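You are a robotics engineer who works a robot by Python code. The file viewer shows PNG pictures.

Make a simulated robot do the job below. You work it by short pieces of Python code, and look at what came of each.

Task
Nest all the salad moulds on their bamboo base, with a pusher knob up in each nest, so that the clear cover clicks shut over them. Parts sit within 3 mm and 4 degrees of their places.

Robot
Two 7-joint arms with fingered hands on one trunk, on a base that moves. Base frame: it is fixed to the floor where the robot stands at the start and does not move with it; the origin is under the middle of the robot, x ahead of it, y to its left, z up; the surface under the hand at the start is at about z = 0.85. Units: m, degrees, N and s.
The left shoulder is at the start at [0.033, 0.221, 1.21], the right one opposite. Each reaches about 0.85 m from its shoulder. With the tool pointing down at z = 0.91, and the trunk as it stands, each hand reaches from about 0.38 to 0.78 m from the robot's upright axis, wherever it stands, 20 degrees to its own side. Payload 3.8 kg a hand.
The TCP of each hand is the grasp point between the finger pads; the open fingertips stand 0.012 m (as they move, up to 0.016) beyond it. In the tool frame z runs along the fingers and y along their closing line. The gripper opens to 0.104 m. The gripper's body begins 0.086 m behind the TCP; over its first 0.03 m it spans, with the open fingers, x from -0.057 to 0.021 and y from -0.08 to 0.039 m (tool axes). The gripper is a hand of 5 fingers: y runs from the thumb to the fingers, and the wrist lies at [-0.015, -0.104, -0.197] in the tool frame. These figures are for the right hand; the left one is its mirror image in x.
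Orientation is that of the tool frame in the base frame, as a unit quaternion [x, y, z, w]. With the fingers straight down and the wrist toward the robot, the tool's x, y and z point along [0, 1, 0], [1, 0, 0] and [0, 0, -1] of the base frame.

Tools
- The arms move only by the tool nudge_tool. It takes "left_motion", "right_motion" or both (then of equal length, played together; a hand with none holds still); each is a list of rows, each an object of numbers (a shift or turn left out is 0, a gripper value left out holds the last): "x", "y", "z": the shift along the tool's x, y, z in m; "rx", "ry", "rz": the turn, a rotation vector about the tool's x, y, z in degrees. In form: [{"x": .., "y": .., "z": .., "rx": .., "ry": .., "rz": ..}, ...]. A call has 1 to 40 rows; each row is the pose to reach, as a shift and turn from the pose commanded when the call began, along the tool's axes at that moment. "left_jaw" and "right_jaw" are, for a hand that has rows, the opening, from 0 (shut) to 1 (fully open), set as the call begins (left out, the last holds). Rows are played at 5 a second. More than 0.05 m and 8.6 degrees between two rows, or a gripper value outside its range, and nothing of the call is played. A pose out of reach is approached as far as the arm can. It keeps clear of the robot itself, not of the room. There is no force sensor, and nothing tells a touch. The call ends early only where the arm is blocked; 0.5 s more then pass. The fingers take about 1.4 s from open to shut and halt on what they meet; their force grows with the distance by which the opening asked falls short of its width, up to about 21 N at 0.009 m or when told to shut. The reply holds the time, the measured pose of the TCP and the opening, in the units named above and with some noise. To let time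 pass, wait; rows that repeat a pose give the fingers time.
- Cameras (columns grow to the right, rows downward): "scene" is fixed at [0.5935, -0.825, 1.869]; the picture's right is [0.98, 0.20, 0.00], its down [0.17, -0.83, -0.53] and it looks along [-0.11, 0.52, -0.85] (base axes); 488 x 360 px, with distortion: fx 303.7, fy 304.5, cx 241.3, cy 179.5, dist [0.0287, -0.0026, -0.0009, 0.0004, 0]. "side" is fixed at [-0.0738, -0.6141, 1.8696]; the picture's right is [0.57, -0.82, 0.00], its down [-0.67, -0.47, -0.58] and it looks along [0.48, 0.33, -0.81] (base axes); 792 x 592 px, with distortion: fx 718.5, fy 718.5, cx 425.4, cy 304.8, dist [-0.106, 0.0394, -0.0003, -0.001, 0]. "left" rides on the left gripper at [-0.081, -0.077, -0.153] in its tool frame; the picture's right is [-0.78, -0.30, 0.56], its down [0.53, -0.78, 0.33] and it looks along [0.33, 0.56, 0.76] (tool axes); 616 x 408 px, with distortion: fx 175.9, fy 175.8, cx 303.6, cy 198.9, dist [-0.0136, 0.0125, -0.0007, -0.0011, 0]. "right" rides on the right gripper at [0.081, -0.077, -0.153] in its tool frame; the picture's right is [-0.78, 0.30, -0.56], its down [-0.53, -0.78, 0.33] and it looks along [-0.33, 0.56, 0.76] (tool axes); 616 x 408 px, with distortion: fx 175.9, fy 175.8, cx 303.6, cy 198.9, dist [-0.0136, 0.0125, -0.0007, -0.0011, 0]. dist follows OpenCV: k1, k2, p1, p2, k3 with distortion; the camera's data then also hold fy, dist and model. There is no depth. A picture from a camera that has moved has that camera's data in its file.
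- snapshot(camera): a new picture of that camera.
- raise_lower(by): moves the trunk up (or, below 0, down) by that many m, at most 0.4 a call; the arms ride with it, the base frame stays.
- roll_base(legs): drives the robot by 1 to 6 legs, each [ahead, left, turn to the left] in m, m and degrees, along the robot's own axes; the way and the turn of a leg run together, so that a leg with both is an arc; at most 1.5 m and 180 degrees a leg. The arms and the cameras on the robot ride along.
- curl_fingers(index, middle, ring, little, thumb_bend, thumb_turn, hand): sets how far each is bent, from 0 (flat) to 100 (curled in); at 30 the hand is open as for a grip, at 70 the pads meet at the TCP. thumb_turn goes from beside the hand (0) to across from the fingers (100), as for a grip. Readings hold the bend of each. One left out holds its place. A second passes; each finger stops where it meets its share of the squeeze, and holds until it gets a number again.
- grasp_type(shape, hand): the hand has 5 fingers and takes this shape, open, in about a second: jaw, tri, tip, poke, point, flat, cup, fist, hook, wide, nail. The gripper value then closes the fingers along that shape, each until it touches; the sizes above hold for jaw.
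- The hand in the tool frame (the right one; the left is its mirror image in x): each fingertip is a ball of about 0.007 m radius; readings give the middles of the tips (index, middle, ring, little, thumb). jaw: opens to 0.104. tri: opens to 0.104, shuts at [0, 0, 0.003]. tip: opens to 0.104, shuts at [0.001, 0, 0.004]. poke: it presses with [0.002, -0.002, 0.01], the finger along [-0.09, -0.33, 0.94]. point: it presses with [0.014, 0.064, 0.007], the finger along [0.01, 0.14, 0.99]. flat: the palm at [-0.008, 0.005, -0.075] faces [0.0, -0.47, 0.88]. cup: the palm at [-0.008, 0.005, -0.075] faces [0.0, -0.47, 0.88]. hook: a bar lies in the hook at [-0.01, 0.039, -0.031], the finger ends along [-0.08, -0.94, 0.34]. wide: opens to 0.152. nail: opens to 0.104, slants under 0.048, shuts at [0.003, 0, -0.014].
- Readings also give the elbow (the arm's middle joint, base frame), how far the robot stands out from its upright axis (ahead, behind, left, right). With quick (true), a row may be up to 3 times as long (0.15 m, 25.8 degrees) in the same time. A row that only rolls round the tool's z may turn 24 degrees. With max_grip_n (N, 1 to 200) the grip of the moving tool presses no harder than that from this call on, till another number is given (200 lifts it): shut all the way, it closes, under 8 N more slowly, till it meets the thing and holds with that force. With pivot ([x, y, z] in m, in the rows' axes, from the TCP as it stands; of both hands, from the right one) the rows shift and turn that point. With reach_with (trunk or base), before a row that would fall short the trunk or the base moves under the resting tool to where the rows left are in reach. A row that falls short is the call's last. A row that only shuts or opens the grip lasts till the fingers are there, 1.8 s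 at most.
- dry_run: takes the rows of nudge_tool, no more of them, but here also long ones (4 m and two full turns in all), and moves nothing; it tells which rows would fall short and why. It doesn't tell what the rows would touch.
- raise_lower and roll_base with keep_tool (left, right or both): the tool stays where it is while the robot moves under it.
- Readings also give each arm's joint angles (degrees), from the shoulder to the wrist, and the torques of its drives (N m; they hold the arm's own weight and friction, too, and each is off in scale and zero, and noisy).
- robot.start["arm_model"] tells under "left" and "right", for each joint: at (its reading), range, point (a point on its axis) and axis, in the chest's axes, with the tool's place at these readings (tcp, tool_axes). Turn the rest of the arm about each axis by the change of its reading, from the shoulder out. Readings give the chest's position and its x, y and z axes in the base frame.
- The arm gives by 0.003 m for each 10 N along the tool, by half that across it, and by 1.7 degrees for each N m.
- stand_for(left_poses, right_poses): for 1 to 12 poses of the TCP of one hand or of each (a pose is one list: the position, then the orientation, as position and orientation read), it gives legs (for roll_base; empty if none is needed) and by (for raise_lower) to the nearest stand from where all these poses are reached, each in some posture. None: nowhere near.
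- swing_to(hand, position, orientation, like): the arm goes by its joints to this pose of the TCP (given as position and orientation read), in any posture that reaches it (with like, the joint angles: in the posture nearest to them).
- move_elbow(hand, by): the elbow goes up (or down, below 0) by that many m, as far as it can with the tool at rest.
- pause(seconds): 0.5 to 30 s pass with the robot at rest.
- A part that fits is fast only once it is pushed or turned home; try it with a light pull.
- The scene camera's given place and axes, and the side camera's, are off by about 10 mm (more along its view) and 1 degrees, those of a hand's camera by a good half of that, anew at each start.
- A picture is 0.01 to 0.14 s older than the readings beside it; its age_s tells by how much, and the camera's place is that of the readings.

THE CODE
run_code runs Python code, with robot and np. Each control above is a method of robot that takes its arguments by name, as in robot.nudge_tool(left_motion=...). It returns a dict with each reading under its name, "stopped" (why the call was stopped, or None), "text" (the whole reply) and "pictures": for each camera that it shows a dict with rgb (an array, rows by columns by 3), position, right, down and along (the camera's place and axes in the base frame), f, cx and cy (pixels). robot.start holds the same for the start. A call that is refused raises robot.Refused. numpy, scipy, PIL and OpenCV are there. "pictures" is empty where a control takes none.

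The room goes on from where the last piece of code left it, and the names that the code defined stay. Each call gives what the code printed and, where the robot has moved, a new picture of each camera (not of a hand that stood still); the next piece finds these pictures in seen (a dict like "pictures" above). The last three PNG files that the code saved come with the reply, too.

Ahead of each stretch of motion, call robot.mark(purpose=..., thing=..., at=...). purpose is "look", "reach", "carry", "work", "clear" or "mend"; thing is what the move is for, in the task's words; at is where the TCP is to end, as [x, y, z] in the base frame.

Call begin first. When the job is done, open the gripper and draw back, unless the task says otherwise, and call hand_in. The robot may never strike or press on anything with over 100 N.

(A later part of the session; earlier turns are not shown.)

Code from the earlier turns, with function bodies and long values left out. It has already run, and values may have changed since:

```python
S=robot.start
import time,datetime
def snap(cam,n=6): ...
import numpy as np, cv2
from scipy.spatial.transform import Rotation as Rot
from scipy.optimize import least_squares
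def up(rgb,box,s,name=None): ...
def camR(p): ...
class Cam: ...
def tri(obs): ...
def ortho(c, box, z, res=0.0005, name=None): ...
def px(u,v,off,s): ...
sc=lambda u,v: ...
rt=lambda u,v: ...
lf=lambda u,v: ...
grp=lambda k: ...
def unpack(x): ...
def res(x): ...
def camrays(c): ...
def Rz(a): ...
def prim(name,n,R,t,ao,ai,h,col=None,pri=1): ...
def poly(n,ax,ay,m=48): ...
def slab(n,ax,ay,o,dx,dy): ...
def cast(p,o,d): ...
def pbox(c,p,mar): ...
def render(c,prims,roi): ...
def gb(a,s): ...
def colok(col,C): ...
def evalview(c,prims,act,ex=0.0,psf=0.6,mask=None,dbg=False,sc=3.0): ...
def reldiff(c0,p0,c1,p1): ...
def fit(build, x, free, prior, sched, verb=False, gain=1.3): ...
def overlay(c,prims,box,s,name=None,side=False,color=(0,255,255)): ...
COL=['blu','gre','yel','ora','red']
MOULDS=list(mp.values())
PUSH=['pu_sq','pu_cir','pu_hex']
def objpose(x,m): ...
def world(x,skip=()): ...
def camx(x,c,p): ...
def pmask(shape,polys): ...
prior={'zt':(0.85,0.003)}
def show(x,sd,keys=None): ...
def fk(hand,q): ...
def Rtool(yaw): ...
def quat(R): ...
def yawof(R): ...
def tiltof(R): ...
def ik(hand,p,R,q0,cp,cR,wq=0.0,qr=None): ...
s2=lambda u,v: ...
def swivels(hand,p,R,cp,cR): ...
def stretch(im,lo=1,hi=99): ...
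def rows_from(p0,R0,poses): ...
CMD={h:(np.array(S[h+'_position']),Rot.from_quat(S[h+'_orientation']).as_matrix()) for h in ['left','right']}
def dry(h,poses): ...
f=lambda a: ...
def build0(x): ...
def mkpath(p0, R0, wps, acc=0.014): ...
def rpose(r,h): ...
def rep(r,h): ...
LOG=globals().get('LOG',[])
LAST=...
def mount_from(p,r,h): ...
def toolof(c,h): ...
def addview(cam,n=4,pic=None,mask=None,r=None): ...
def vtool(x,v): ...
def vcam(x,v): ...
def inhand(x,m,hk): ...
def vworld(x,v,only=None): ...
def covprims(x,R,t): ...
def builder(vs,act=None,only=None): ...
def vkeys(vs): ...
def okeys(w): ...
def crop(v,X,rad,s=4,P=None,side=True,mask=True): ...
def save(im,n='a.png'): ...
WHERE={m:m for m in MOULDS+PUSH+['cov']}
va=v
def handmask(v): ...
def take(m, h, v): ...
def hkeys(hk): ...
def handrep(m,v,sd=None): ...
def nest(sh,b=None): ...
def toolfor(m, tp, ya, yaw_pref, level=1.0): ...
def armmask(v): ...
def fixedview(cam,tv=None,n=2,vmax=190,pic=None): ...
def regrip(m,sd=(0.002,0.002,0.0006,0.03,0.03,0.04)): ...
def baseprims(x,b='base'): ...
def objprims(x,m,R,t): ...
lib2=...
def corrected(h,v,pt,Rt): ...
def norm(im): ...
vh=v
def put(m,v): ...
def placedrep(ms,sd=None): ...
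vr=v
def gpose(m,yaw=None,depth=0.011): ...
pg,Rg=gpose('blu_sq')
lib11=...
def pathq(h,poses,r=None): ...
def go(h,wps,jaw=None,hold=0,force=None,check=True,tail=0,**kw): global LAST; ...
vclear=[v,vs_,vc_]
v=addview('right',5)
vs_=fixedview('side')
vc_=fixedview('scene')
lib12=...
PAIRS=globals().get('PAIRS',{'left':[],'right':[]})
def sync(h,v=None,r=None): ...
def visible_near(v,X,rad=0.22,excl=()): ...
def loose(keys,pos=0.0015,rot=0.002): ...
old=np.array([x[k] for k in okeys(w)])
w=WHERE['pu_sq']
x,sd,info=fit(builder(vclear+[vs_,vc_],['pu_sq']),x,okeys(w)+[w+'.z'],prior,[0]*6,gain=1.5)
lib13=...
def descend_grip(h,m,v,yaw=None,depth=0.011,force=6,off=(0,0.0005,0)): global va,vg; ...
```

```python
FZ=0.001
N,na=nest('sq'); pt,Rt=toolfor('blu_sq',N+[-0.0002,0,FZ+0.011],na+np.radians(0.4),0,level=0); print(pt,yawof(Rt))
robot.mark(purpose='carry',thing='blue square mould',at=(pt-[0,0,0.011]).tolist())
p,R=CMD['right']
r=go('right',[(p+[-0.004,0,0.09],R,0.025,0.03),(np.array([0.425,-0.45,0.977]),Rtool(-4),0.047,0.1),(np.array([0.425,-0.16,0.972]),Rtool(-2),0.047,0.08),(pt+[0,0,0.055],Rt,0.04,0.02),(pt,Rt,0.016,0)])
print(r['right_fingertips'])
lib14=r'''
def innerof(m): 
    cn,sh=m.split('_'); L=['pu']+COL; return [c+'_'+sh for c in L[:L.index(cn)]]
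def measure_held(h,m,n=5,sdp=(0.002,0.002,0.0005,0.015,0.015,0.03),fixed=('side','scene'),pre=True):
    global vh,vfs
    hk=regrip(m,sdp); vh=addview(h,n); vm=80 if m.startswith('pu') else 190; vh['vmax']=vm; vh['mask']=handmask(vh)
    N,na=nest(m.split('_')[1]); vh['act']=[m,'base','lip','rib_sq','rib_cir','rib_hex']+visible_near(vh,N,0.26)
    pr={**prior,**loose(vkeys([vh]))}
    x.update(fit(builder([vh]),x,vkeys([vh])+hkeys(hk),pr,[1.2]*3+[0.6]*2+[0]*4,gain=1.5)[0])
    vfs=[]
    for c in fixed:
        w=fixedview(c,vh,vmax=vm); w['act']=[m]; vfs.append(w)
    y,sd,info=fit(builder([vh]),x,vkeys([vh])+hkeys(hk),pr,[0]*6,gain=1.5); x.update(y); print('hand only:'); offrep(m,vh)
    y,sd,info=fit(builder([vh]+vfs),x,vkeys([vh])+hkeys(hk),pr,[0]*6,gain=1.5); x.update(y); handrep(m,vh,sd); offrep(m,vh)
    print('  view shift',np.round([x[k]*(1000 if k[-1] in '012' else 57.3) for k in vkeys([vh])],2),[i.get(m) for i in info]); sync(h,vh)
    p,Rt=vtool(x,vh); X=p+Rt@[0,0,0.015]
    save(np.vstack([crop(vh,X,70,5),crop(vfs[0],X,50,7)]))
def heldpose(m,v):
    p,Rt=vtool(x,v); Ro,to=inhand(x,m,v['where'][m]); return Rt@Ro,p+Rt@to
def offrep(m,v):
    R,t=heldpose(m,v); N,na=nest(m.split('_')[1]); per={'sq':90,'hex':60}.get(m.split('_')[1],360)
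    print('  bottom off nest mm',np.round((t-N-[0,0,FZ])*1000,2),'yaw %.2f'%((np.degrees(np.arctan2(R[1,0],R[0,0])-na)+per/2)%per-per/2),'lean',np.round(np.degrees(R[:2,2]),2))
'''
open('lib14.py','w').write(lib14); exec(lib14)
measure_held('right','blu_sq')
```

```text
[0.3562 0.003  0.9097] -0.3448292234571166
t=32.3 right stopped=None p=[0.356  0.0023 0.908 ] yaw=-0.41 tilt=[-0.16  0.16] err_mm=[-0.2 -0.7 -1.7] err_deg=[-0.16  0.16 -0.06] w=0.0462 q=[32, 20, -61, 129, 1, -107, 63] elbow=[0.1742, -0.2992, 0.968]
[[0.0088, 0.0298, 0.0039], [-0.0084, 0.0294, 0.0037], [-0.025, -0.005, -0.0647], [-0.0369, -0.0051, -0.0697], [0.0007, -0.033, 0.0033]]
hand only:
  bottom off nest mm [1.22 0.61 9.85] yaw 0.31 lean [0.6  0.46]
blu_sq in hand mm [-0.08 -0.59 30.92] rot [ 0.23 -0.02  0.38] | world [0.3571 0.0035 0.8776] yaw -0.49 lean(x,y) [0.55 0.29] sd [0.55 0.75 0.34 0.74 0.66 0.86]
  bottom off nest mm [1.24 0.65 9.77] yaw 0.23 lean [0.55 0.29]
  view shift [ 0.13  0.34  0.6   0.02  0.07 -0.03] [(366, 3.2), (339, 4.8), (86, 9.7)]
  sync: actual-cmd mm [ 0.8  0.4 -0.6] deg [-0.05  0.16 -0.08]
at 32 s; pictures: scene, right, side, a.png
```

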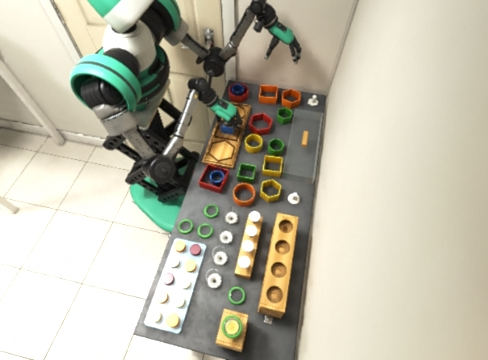

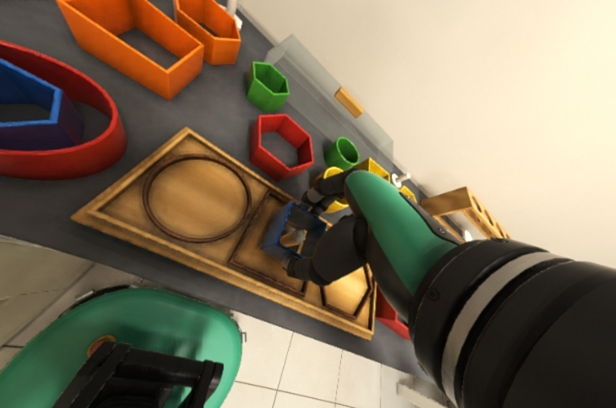

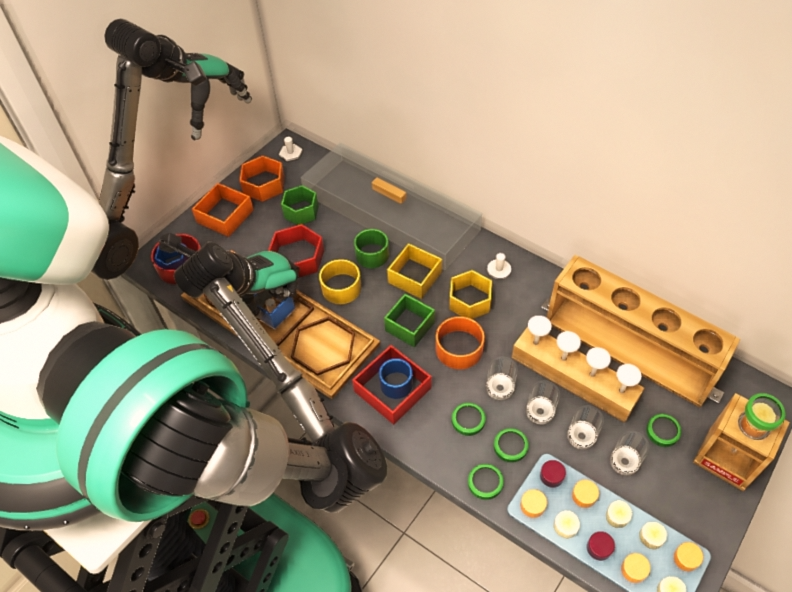

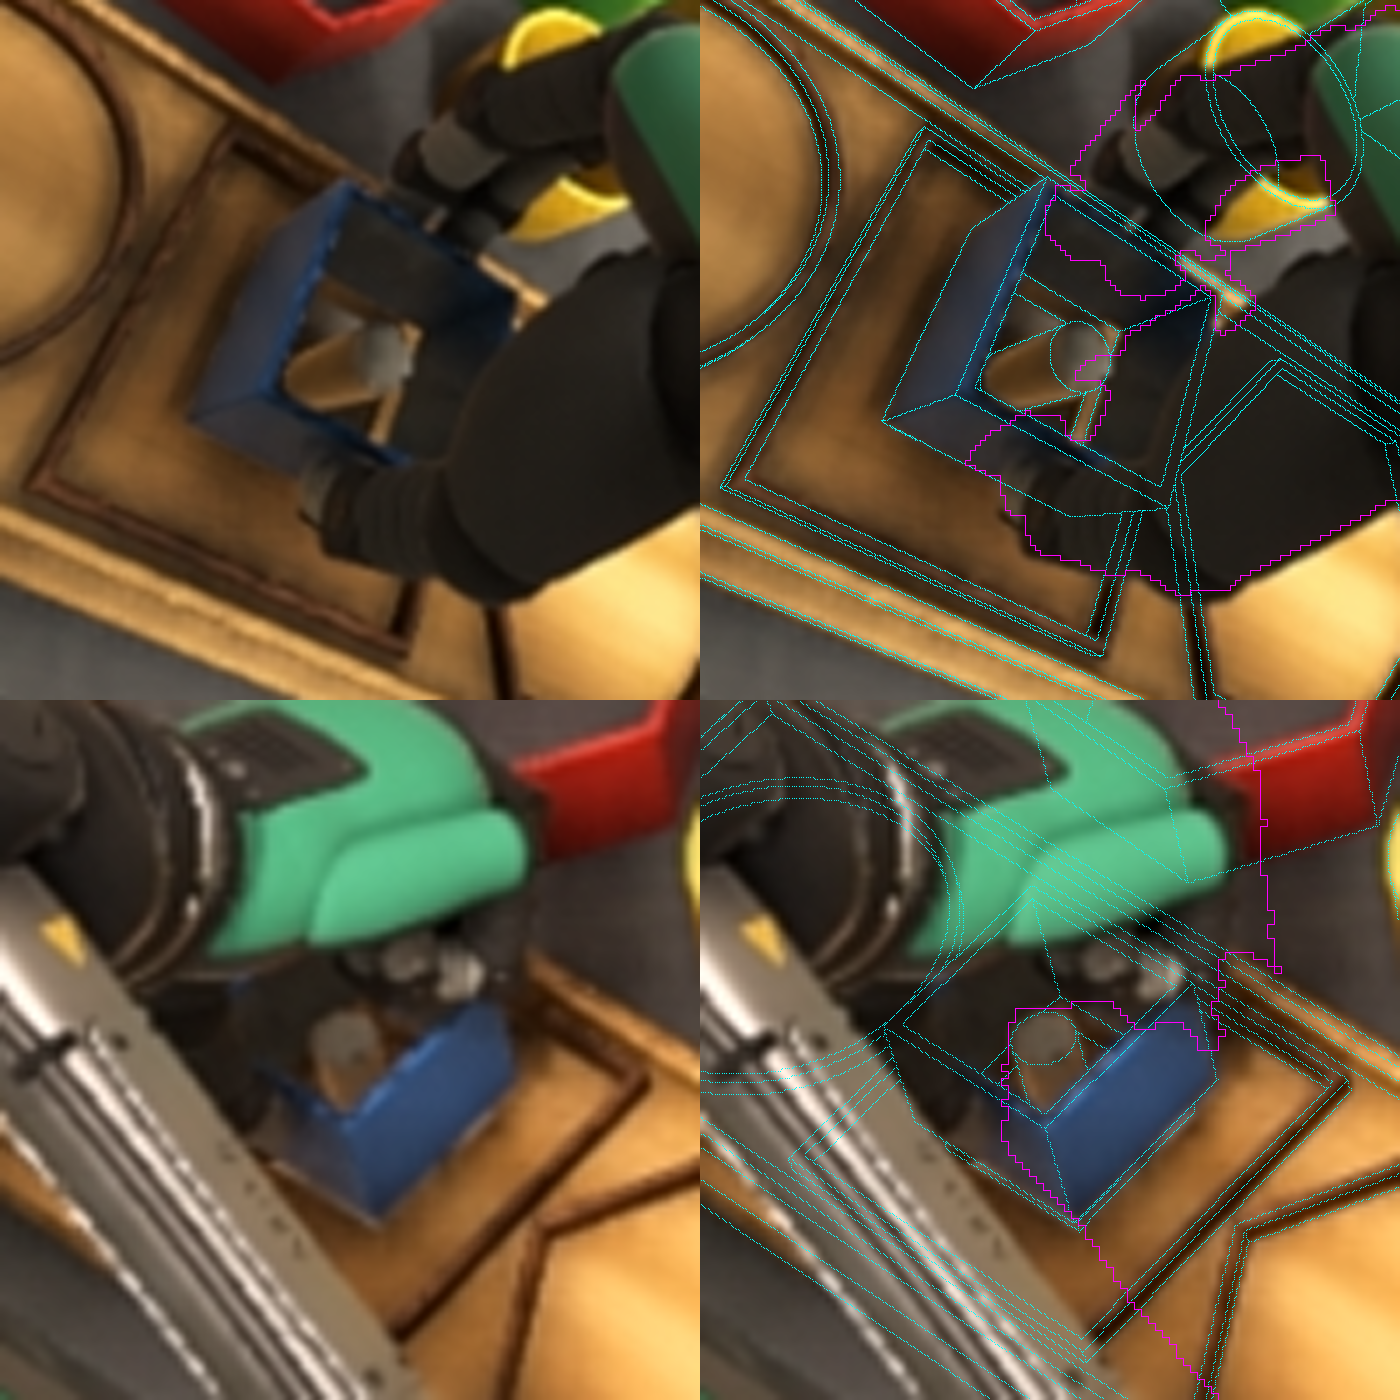

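```python
lib2=lib2.replace("&(hsv[:,1]>0.35)&(hsv[:,2]>0.1)","&(hsv[:,1]>(0.2 if col=='blu' else 0.35))&(hsv[:,2]>0.07)"); open('lib2.py','w').write(lib2); exec(lib2)
lib15=r'''
def lower(h,m,dz,off=(0,0),dyaw=0.0,level=0.5,first=0.003,v=0.004):
    N,na=nest(m.split('_')[1]); p,R=vtool(x,vh)
    hk=WHERE[m]; Ro,to=inhand(x,m,hk); Rw=R@Ro; per={'sq':np.pi/2,'hex':np.pi/3}.get(m.split('_')[1])
    da=0 if per is None else (na+np.radians(dyaw)-np.arctan2(Rw[1,0],Rw[0,0])+per/2)%per-per/2
    Rt=Rz(da)@R; Rt=Rot.from_rotvec(np.cross((Rt@Ro)[:,2],[0,0,1.])*level).as_matrix()@Rt
    pt=N+[off[0],off[1],FZ+dz]-Rt@to; cp,cR=CMD[h]; pc=cp+(pt-p); Rc=(Rt@R.T)@cR
    print('  move mm',np.round((pc-cp)*1000,2),'deg',np.round(np.degrees(Rot.from_matrix(Rc@cR.T).as_rotvec()),2))
    w=[]
    if cp[2]-pc[2]>first+0.001: w.append((np.array([pc[0],pc[1],cp[2]-first]),Rc,0.003,0))
    if cp[2]-pc[2]>0.02: w.append((pc+[0,0,0.009],Rc,0.009,0))
    w.append((pc,Rc,v,0))
    return go(h,w)
'''
open('lib15.py','w').write(lib15); exec(lib15)
lower('right','blu_sq',0.0002,off=(-0.0002,-0.0001),dyaw=0.4)
measure_held('right','blu_sq',sdp=(0.0005,0.0005,0.0005,0.008,0.008,0.01))
```

```text
move mm [-1.59 -0.82 -9.56] deg [ 0.15 -0.28  0.17]
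t=33.1 right stopped=None p=[0.3545 0.0029 0.8983] yaw=-0.49 tilt=[-0.   -0.32] err_mm=[-0.9  0.6 -1.2] err_deg=[-0.1  -0.08 -0.25] w=0.0462 q=[32, 22, -62, 129, 0, -105, 65] elbow=[0.1726, -0.3053, 0.9652]
hand only:
  bottom off nest mm [0.17 0.43 1.05] yaw 0.25 lean [-0.04  0.14]
blu_sq in hand mm [-0.03 -0.68 30.73] rot [ 0.15 -0.02  0.37] | world [0.356  0.0034 0.869 ] yaw -0.46 lean(x,y) [-0.08  0.19] sd [0.29 0.38 0.32 0.41 0.36 0.48]
  bottom off nest mm [0.13 0.56 1.23] yaw 0.25 lean [-0.08  0.19]
  view shift [0.34 1.14 0.03 0.08 0.06 0.06] [(433, 2.5), (347, 3.1), (85, 8.2)]
  sync: actual-cmd mm [0.6 0.8 0.2] deg [-0.1  -0.08 -0.2 ]
at 33 s; pictures: scene, right, side, a.png
```

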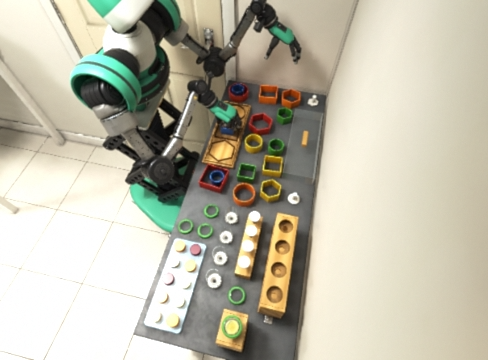

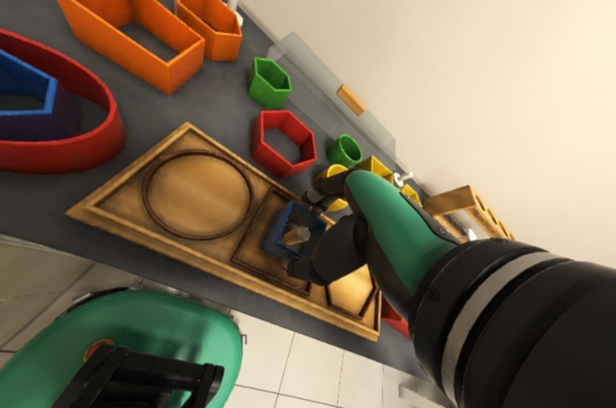

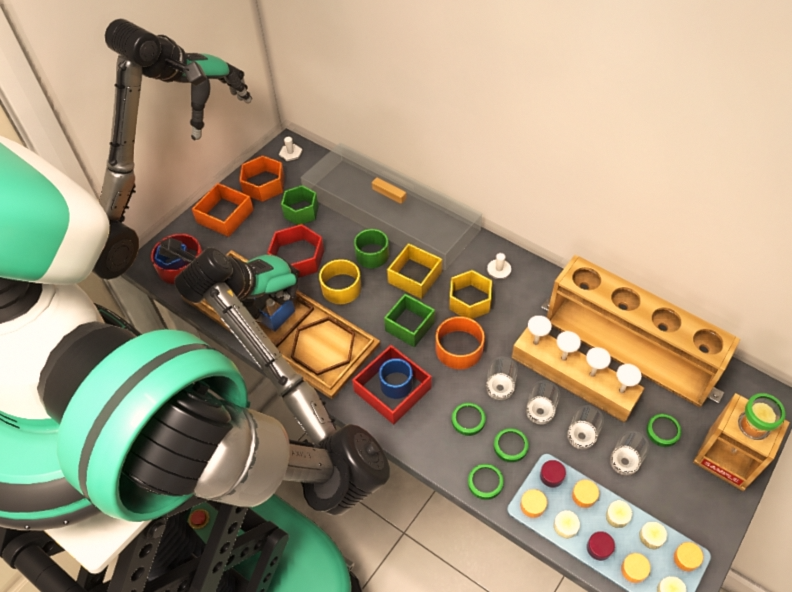

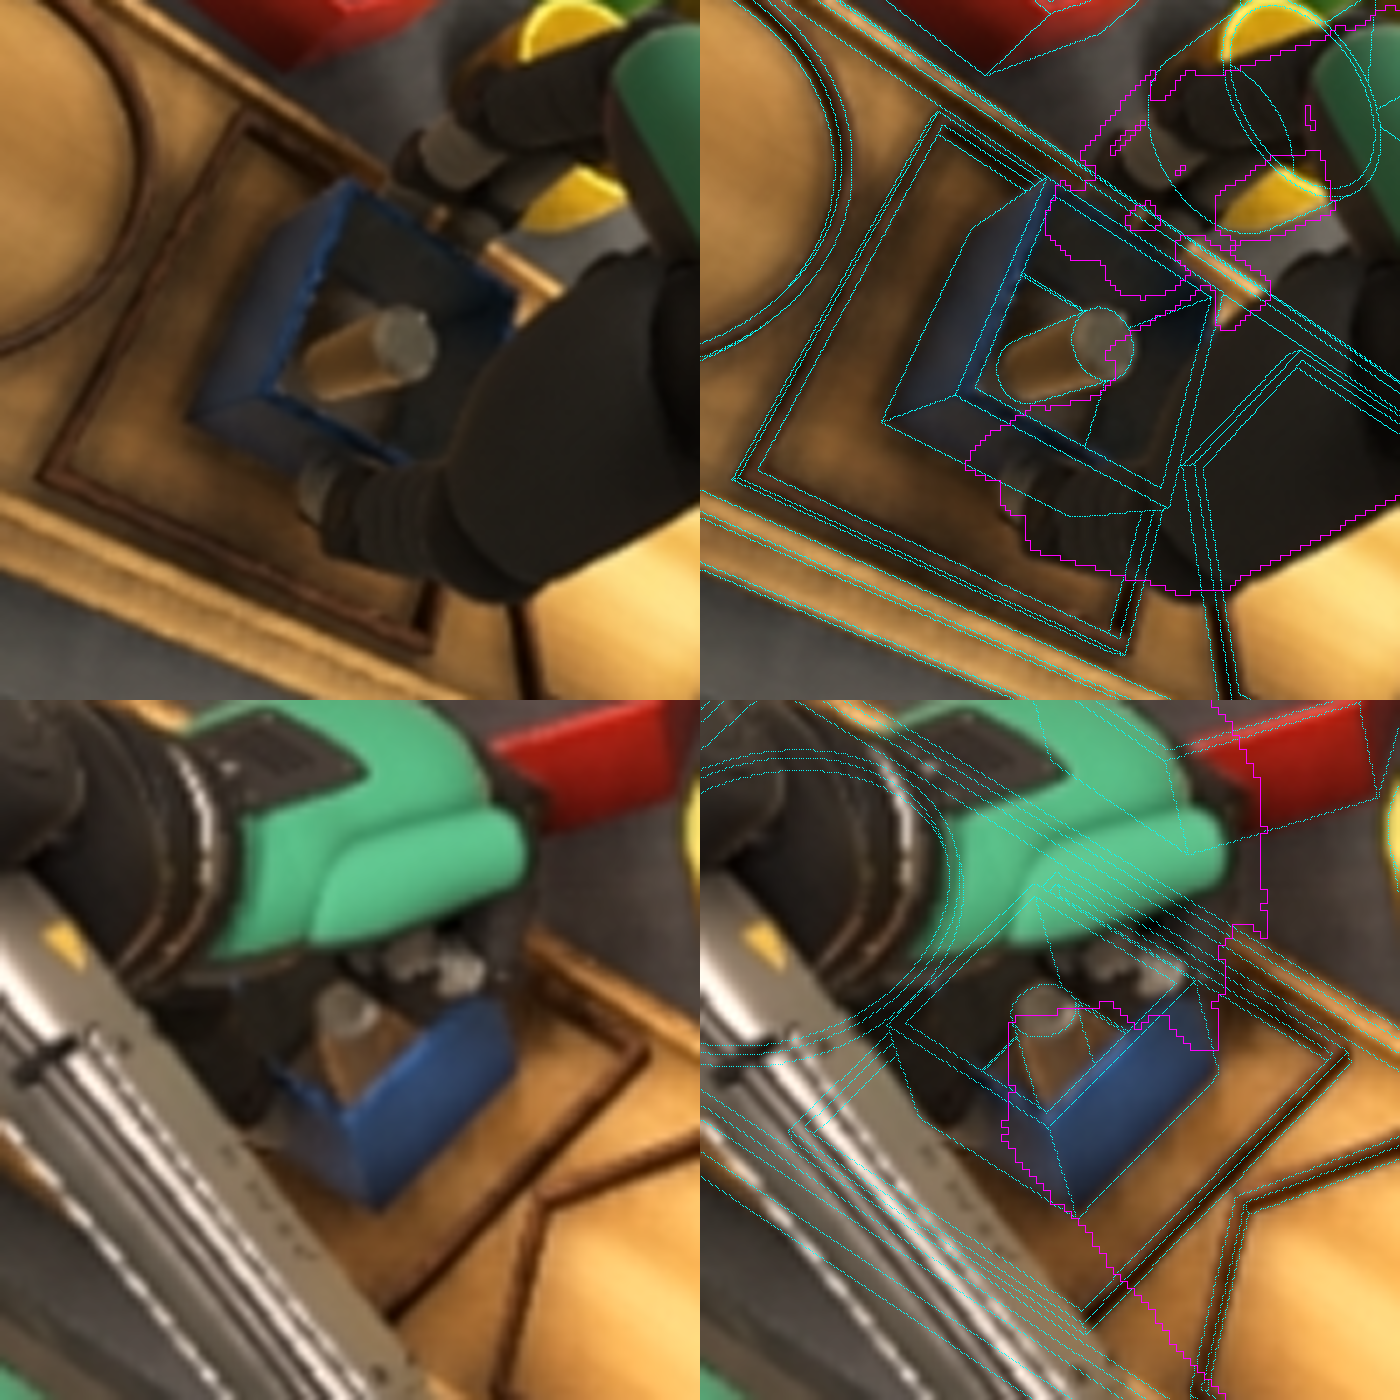

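```python
lib16=r'''
def measure_placed(h,ms,v=None,fixed=('side','scene'),freez=True,more=(),n=5,rad=70):
    global vr,vfs
    sh=ms[0].split('_')[1]; N,na=nest(sh); vs=[]; keys=[]
    if h:
        vr=v or addview(h,n); vr['act']=list(ms)+['base','lip','rib_sq','rib_cir','rib_hex']+visible_near(vr,N,0.26); vs.append(vr); keys=vkeys([vr])
    vfs=[fixedview(c,vr if h else None) for c in fixed]
    for w in vfs: w['act']=list(ms)
    pr={**prior,**loose(keys)}
    for m in ms:
        w=WHERE[m]; keys=keys+okeys(w)+([w+'.z'] if freez else []); pr[w+'.z']=(FZ,0.0015 if freez is True else freez)
    y,sd,info=fit(builder(vs+vfs+list(more)),x,keys,pr,[0.8]*3+[0]*8,gain=1.5); x.update(y); placedrep(ms,sd); print('  ',[[i.get(m) for m in ms] for i in info])
    save(np.vstack([crop(w,N+[0,0,0.02],*({'side':(50,7),'scene':(25,14)}.get(w['cam'],(70,5)))) for w in (vs+vfs)[:2]]),'b.png')
def release(h,m,extra=0.014):
    robot.mark(purpose='clear',thing=NAME(m),at=(CMD[h][0]+[0,0,0.06]).tolist())
    wd=2*(x['kr']+0.003 if m.startswith('pu') else x['a_'+m[:3]])
    go(h,None,jaw=wd+extra); w=put(m,vh); x[w+'.z']=FZ
def NAME(m):
    cn,sh=m.split('_'); s={'sq':'square','cir':'round','hex':'hexagonal'}[sh]
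    return s+' pusher' if cn=='pu' else {'blu':'blue','gre':'green','yel':'yellow','ora':'orange','red':'red'}[cn]+' '+s+' mould'
'''
open('lib16.py','w').write(lib16); exec(lib16)
release('right','blu_sq'); measure_placed('right',['blu_sq']); sync('right',vr); print(vtool(x,vr)[0],vtool(x,vh)[0])
```

```text
t=34.6 right stopped=None p=[0.3545 0.0029 0.8984] yaw=-0.49 tilt=[-0.   -0.32] err_mm=[-1.4  0.3 -1.2] err_deg=[-0.1  -0.06 -0.21] w=0.0671 q=[32, 22, -62, 129, 0, -106, 65] elbow=[0.171, -0.3039, 0.9638]
  blu_sq off mm (0.35, 0.23) z 1.38 yaw 0.35 sd [0.4  0.21 0.43]
   [[(569, 2.9)], [(303, 3.7)], [(99, 9.1)]]
  sync: actual-cmd mm [0.3 0.7 0.3] deg [-0.1  -0.05 -0.19]
[0.3564 0.0034 0.8999] [0.3565 0.0034 0.8998]
at 35 s; pictures: scene, right, side, b.png
```

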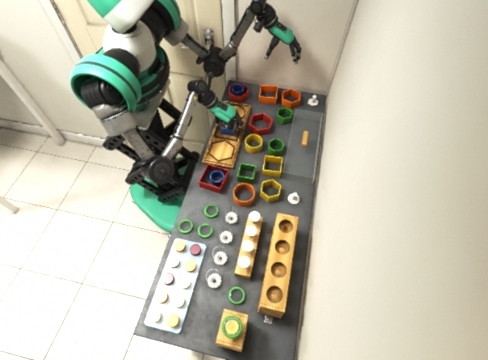

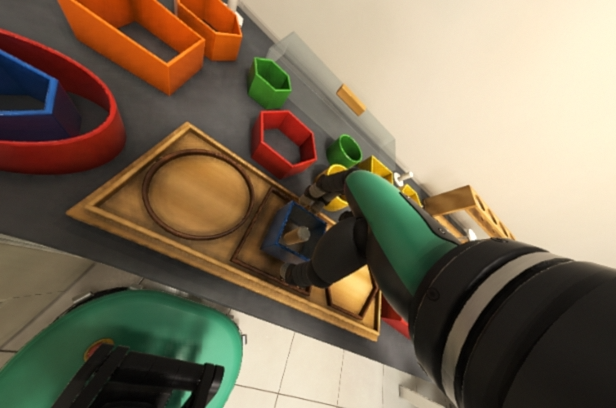

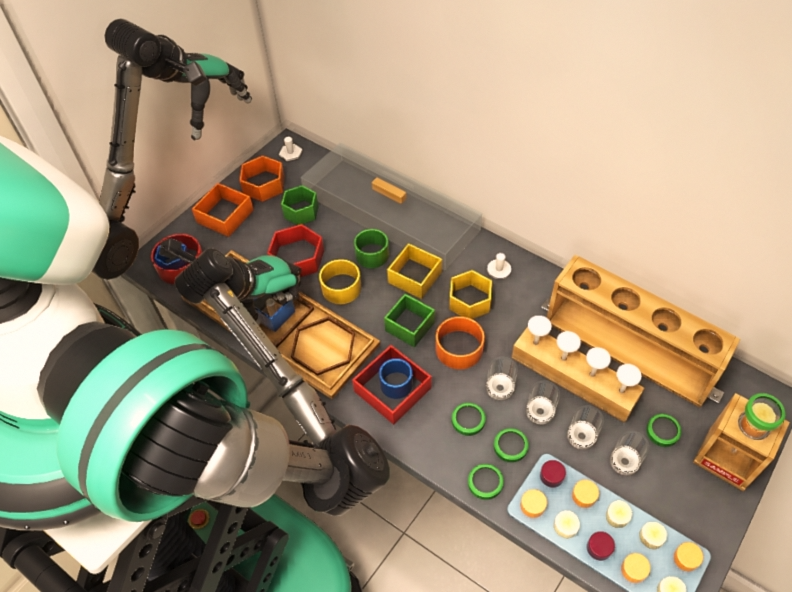

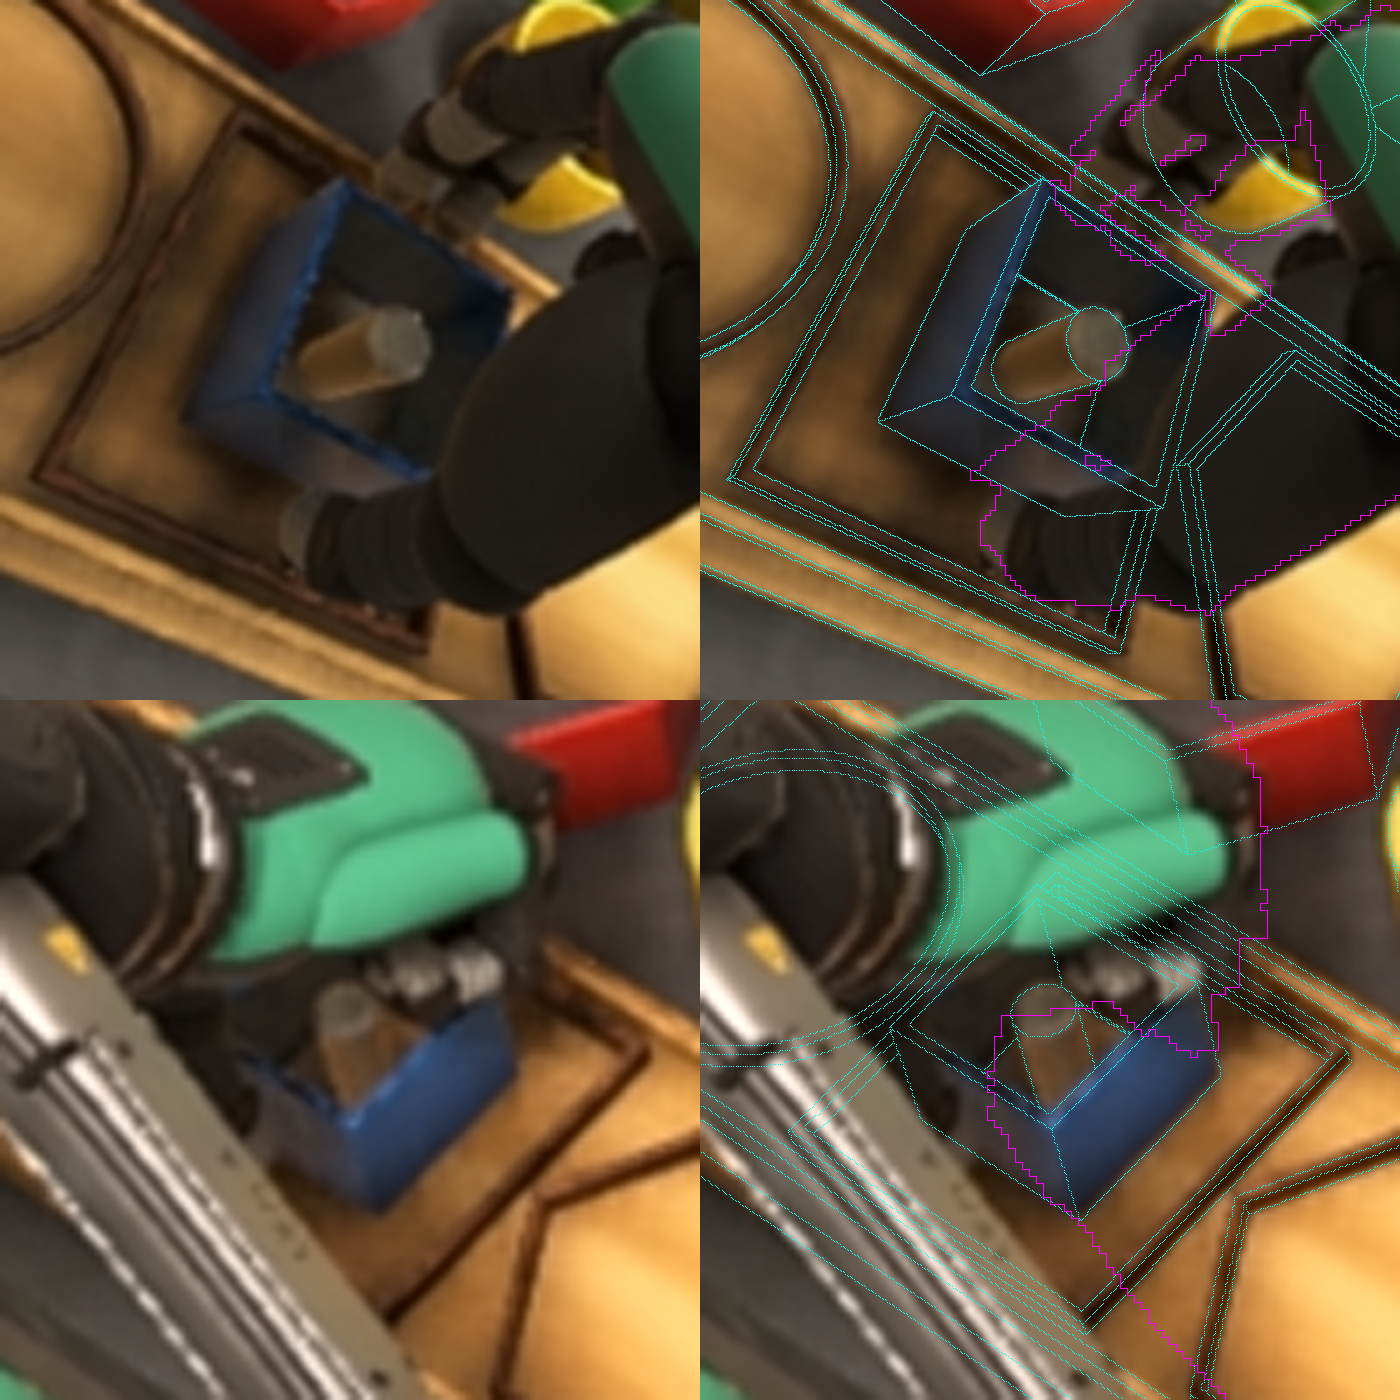

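```python
FZ=0.0013
lib17=r'''
def fingerpts(h,opening):
    sg=1 if h=='right' else -1; t=opening/2+0.007; P=[]
    for xx in (0.009,-0.0085):
        for s in np.linspace(0,1,5): P.append((xx*sg,t+0.010*s,0.0035-0.019*s,0.007+0.0015*s))
    for s in np.linspace(0,1,5): P.append((0,-t-0.001-0.007*s,0.003-0.02*s,0.007+0.004*s))
    return np.array(P)
def pdist(p,X):
    q=(X-p['t'])@p['R']; s=p['s']; n=p['n']
    if n==0: d=np.hypot(q[:,0],q[:,1])-s[0]
    else:
        V=poly(n,s[0],s[1]); E=np.roll(V,-1,0)-V; D=q[:,None,:2]-V[None]; u=np.clip((D*E).sum(-1)/(E*E).sum(-1),0,1); d=np.linalg.norm(D-u[...,None]*E,axis=-1).min(1)
        inside=((E[None,:,0]*D[...,1]-E[None,:,1]*D[...,0])>0).all(1); d=np.where(inside,-d,d)
    dz=q[:,2]-s[4]; return np.where((d>0)&(dz>0),np.hypot(d,dz),np.maximum(d,dz))
def clearance(h,m,p,R,opening,excl=()):
    F=fingerpts(h,opening); X=F[:,:3]@R.T+p; P=vworld(x,dict(where={k:(None if w and '#' in w else w) for k,w in WHERE.items()},cam=None))
    if WHERE['cov']=='cov': P.append(prim('cover',4,Rz(x['cov.a']),[x['cov.x'],x['cov.y'],x['zt']],(0.062,0.171),0,x['hz']))
    o=sorted((round(float((pdist(q,X)-F[:,3]).min())*1000,1),q['name']) for q in P if q['name'].rstrip('K')!=m and q['name'] not in excl)
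    return o[:3]
def openfor(m,extra=0.014): return 2*(x['kr']+0.003 if m.startswith('pu') else x['a_'+m[:3]])+extra
def checkgrip(h,m,act=None):
    global va
    pg,_=gpose(m); va=addview(h,3); va['vmax']=90 if m.startswith('pu') else 190; va['mask']=handmask(va)
    va['act']=visible_near(va,pg)+(['base','lip','rib_sq','rib_cir','rib_hex'] if np.hypot(pg[0]-0.356,max(abs(pg[1])-0.12,0))<0.2 else []); w=WHERE[m]
    pr={**prior,**loose(vkeys([va]),0.001,0.0015),w+'.x':(x[w+'.x'],0.001),w+'.y':(x[w+'.y'],0.001)}; old=np.array([x[k] for k in okeys(w)])
    y,sd,info=fit(builder([va]),x,vkeys([va])+okeys(w),pr,[1.0]*3+[0]*7,gain=1.5); x.update(y); sync(h,va)
    print('  view shift',np.round([x[k]*(1000 if k[-1] in '012' else 57.3) for k in vkeys([va])],2),'obj shift',np.round((np.array([x[k] for k in okeys(w)])-old)*[1000,1000,57.3][:len(old)],2),info[0].get(m))
    p,R=vtool(x,va); to=R.T@(objpose(x,w)[1]-p); print('  in tool mm',np.round(to*1000,1)); return to
def grip(h,m,force=6):
    global vg
    hk=take(m,h,va); r=go(h,None,jaw=0,force=force); print('  ',r[h+'_fingertips'])
    vg=addview(h,4); vg['vmax']=va['vmax']; vg['mask']=handmask(vg); vg['act']=va['act']; pg=vtool(x,va)[0]
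    y,sd,info=fit(builder([vg]),x,vkeys([vg])+hkeys(hk),{**prior,**loose(vkeys([vg]),0.001,0.0015)},[1.0]*4+[0]*9,gain=1.5); x.update(y); handrep(m,vg,sd); print('  ',info[0].get(m))
    save(crop(vg,pg+[0,0,-0.01],70,5))
def reach(h,m,via=(),yaw=None,depth=0.011,extra=0.014,off=(0,0,0),lift=0.05,stop=0.0,top=0.055,hold=0,**kw):
    pg,Rg=gpose(m,yaw,depth); pg=pg+Rg@np.array(off); op=min(openfor(m,extra),0.104); print('clearance',clearance(h,m,pg,Rg,op))
    robot.mark(purpose='reach',thing=NAME(m),at=pg.tolist()); p,R=CMD[h]
    w=([(p+[0,0,lift],R,0.022,0.02)] if lift else [])+list(via)+[(pg+[0,0,max(top,stop+0.02)],Rg,0.047,0.018),(pg+[0,0,stop],Rg,0.015,0)]
    return go(h,w,jaw=op,hold=hold,**kw)
def carry(h,m,via=(),yaw=0,dz=None,off=(0,0),dyaw=0.0,lift=0.072,level=0.0,**kw):
    N,na=nest(m.split('_')[1]); dz=dz if dz is not None else (0.012 if m[:3] in('pu_','blu') else x['h']+0.006)
    pt,Rt=toolfor(m,N+[off[0],off[1],FZ+dz],na+np.radians(dyaw),yaw,level=level); print('  to',pt,round(yawof(Rt),2))
    robot.mark(purpose='carry',thing=NAME(m),at=(pt-[0,0,dz]).tolist()); p,R=CMD[h]
    return go(h,[(p+[0,0,lift],R,0.022,0.018)]+list(via)+[(pt+[0,0,0.064-dz],Rt,0.045,0.008 if dz>0.03 else 0.012),(pt,Rt,0.012,0)],**kw)
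'''
open('lib17.py','w').write(lib17); exec(lib17)
for m in ['gre_sq','yel_sq','pu_cir']: print(m,clearance('right',m,*gpose(m),openfor(m)))
vprev=vr
reach('right','gre_sq',off=(-0.001,0,0),extra=0.013)
measure_placed(None,['blu_sq'],more=[vprev])
to=checkgrip('right','gre_sq')
if np.abs(to[:2]).max()<0.003: grip('right','gre_sq')
```

```text
gre_sq [(3.3, 'yel_sq'), (9.4, 'red_sq'), (19.5, 'base')]
yel_sq [(-18.2, 'cover'), (11.8, 'gre_sq'), (58.9, 'yel_cir')]
pu_cir [(13.6, 'yel_hex'), (59.5, 'cover'), (77.5, 'yel_sq')]
clearance [(4.3, 'yel_sq'), (9.4, 'red_sq'), (20.5, 'base')]
t=37.4 right stopped=None p=[ 0.4744 -0.1972  0.8813] yaw=0.81 tilt=[ 0.08 -0.08] err_mm=[-2.1 -0.1 -1.1] err_deg=[ 0.08 -0.08  0.12] w=0.0746 q=[23, 46, -32, 120, 26, -77, 43] elbow=[0.1214, -0.4234, 1.0197]
  blu_sq off mm (0.35, 0.28) z 1.59 yaw 0.59 sd [0.19 0.16 0.28]
   [[(1115, 3.2)], [(19, 19.6)], [(567, 2.9)]]
  sync: actual-cmd mm [-0.8  0.8 -0.9] deg [ 0.27 -0.11  0.01]
  view shift [1.19 0.24 0.43 0.18 0.03 0.06] obj shift [-0.19 -0.04  0.05] (1347, 2.9)
  in tool mm [-0.1  0.6 29.7]
t=38.7 right stopped=None p=[ 0.4747 -0.1972  0.8814] yaw=0.81 tilt=[ 0.08 -0.08] err_mm=[-1.7 -0.3 -0.9] err_deg=[ 0.07 -0.08  0.11] w=0.0585 q=[23, 46, -32, 120, 26, -77, 43] elbow=[0.1214, -0.4234, 1.0197]
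   [[0.008, 0.034, 0.0036], [-0.008, 0.0352, 0.0045], [-0.0247, -0.0071, -0.0553], [-0.0376, -0.0088, -0.0628], [-0.0002, -0.0398, 0.0029]]
gre_sq in hand mm [-0.42 -2.   30.08] rot [ 3.02 -0.19  0.97] | world [ 0.474  -0.1964  0.8514] yaw -0.26 lean(x,y) [3.02 0.23] sd [0.55 0.68 0.71 0.66 0.68 0.39]
   (1187, 3.0)
at 39 s; pictures: scene, right, side, b.png, a.png
```

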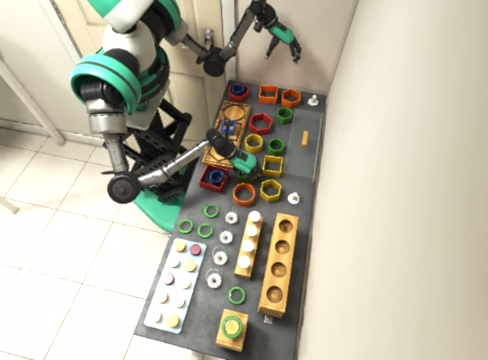

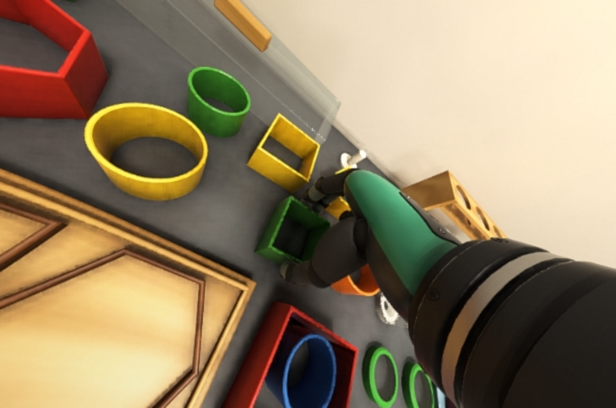

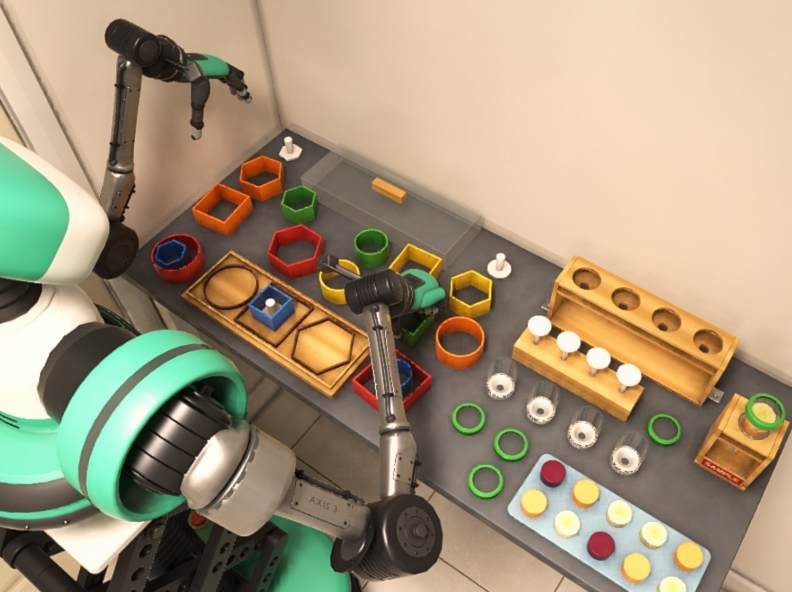

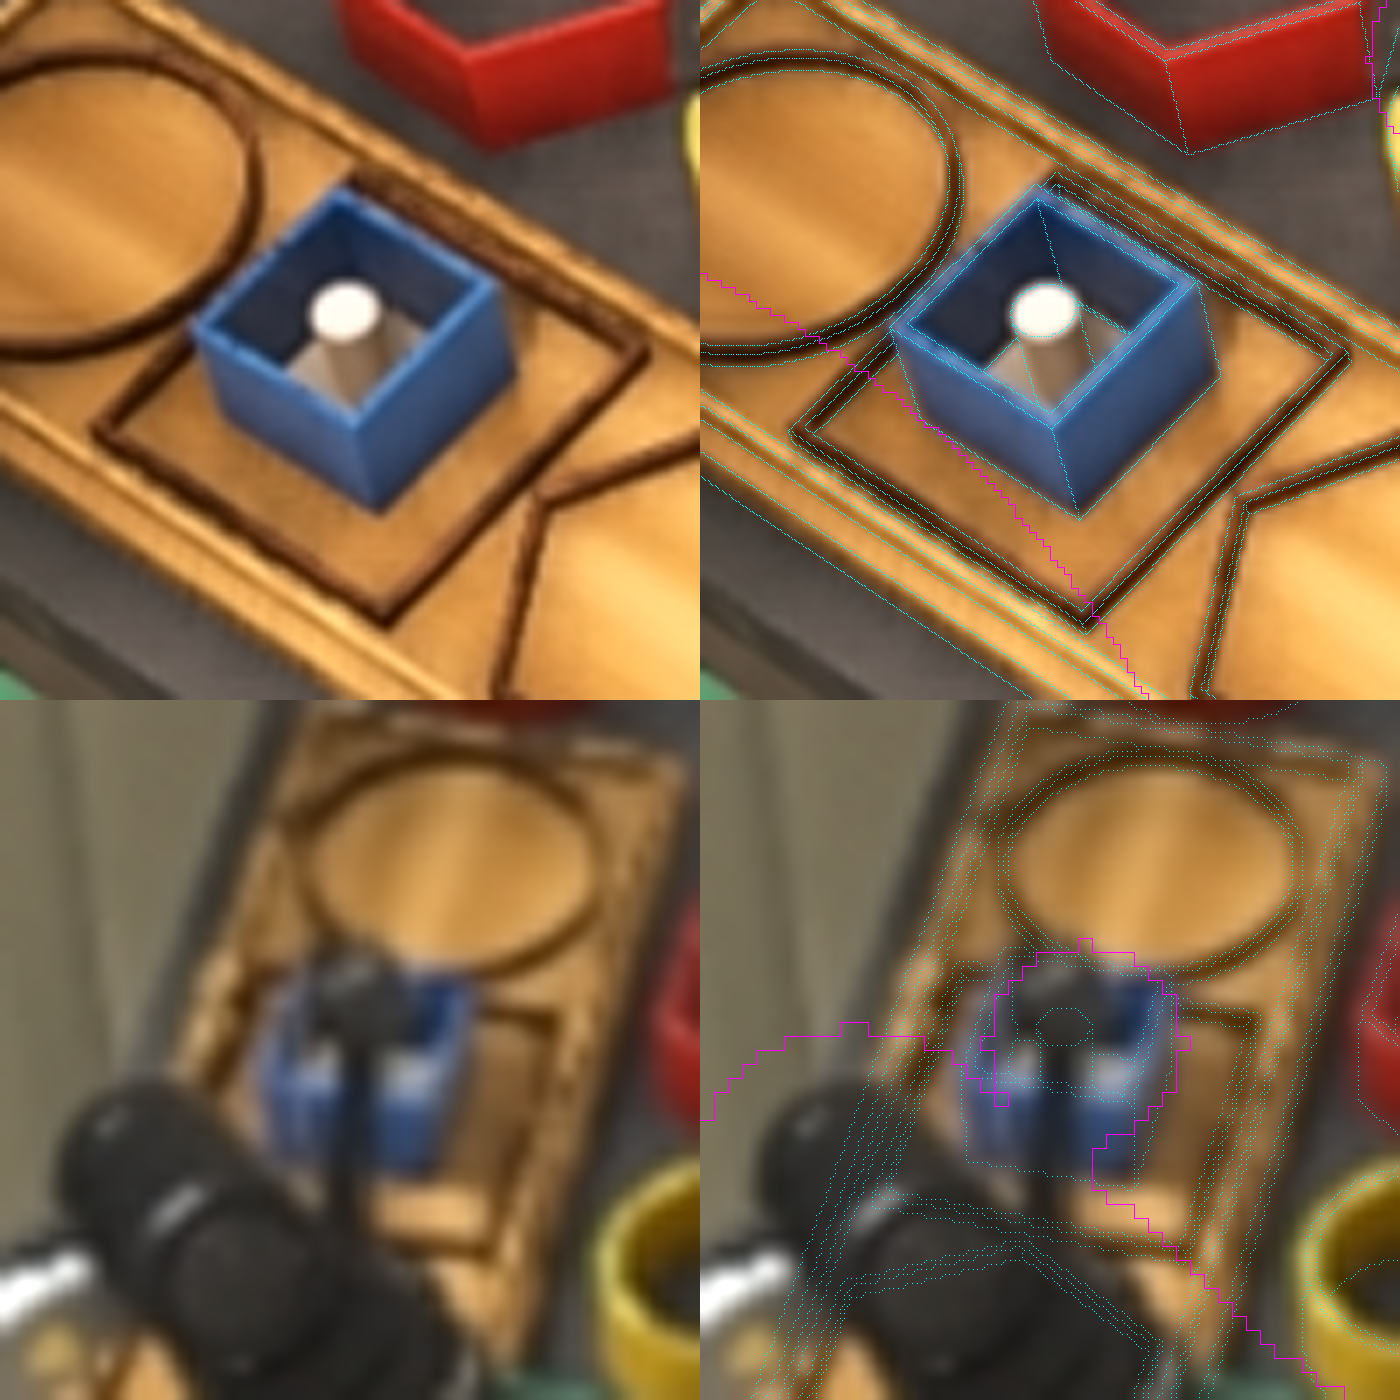

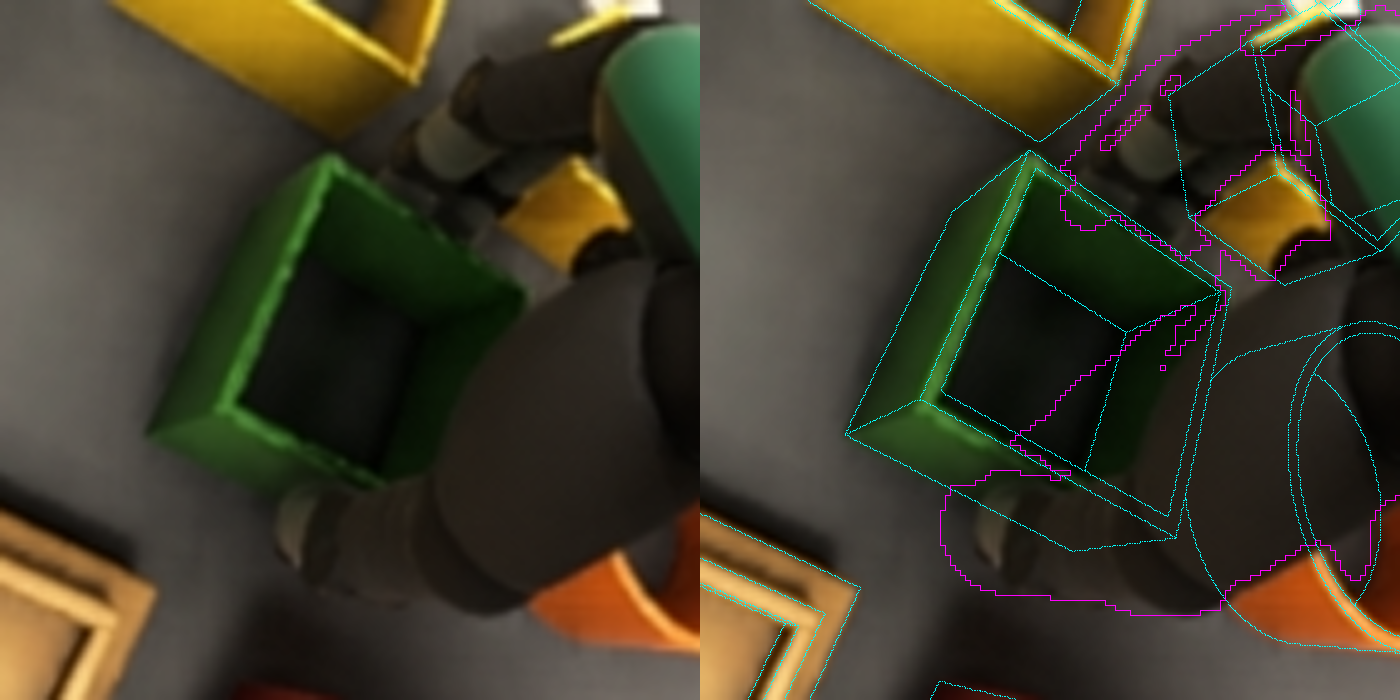

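```python
lib18=r'''
def vcost(x,v,m,box):
    P=vworld(x,v); c=vcam(x,v); act=[i for i,p in enumerate(P) if p['name'].rstrip('K')==m]
    n0=NIT[0]; NIT[0]=2
    e,D=evalview(c,P,act,0,0.88,v['mask'],dbg=True,sc=5.0); NIT[0]=n0
    X0,Y0,X1,Y1=D['roi']; r2=np.full(c.rgb.shape[:2],np.nan); r2[Y0:Y1,X0:X1]=((D['I']-D['Sy'])**2).sum(-1)
    r2[cv2.dilate(v['mask'],np.ones((3,3),np.uint8))>0]=np.nan
    return np.log1p(r2/60.0)
def fit_held(v,m,extra=(),starts=((0,0),(0,-0.002),(0,0.002),(-0.002,0),(0.002,0))):
    hk=v['where'][m]; act=v.get('act'); v['act']=[m]; K=hkeys(hk); b=builder([v]); C=[]
    for dx,dy in starts:
        y=dict(x); y[K[0]]+=dx; y[K[1]]+=dy
        y=fit(b,y,[K[0],K[1],K[5]],prior,[1.3,1.0,1.0,0.5,0.5,0,0],gain=1.5)[0]; C.append(y)
    for j,s in ((3,1),(3,-1),(4,1),(4,-1)):
        y=dict(C[0]); y[K[j]]+=s*0.04; y=fit(b,y,[K[0],K[1],K[5]],prior,[0.7,0.5,0,0],gain=1.5)[0]; C.append(y)
    C=[fit(b,y,K,prior,[0]*6,gain=1.6)[0] for y in C]
    R=np.array([vcost(y,v,m,None) for y in C]); ok=~np.isnan(R).any(0); cost=R[:,ok].sum(1)
    pc=np.array([sum(((y[k]-prior[k][0])/prior[k][1])**2 for k in K) for y in C]); i=int(np.argmin(cost+2*pc))
    print('  starts: cost',np.round(cost-cost.min()).astype(int).tolist(),'pick',i,'spread mm',np.round(np.ptp([[y[k] for k in K[:2]] for y,c_ in zip(C,cost) if c_<cost[i]+15],axis=0)*1000,1))
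    for k in K: x[k]=C[i][k]
    v['act']=act
def grip(h,m,force=6):
    global vg
    hk=take(m,h,va); r=go(h,None,jaw=0,force=force); print('  ',r[h+'_fingertips'])
    vg=addview(h,4); vg['vmax']=va['vmax']; vg['mask']=handmask(vg); vg['act']=[a for a in va['act'] if a!=m]; pg=vtool(x,va)[0]
    for j in range(6): x[vg['id']+str(j)]=x[va['id']+str(j)]
    x.update(fit(builder([vg]),x,vkeys([vg]),{**prior,**{k:(x[k],0.0005 if k[-1] in '012' else 0.001) for k in vkeys([vg])}},[0.5]*2+[0]*4,gain=1.5)[0])
    fit_held(vg,m); handrep(m,vg)
    save(crop(vg,pg+[0,0,-0.01],70,5))
'''
open('lib18.py','w').write(lib18); exec(lib18)
hk=WHERE['gre_sq']
for k in hkeys(hk): x[k]=prior[k][0]
t0=time.time(); fit_held(vg,'gre_sq'); handrep('gre_sq',vg); print(time.time()-t0)
save(crop(vg,vtool(x,vg)[0]+[0,0,-0.01],50,7))
```

```text
starts: cost [204, 0, 226, 222, 215, 193, 1, 605, 199] pick 1 spread mm [0.  0.1]
gre_sq in hand mm [-0.04 -1.47 29.81] rot [-0.6   0.14  0.08] | world [ 0.4745 -0.196   0.8517] yaw 0.63 lean(x,y) [-0.6  -0.11] 
6.140783786773682
at 39 s; pictures: a.png
```

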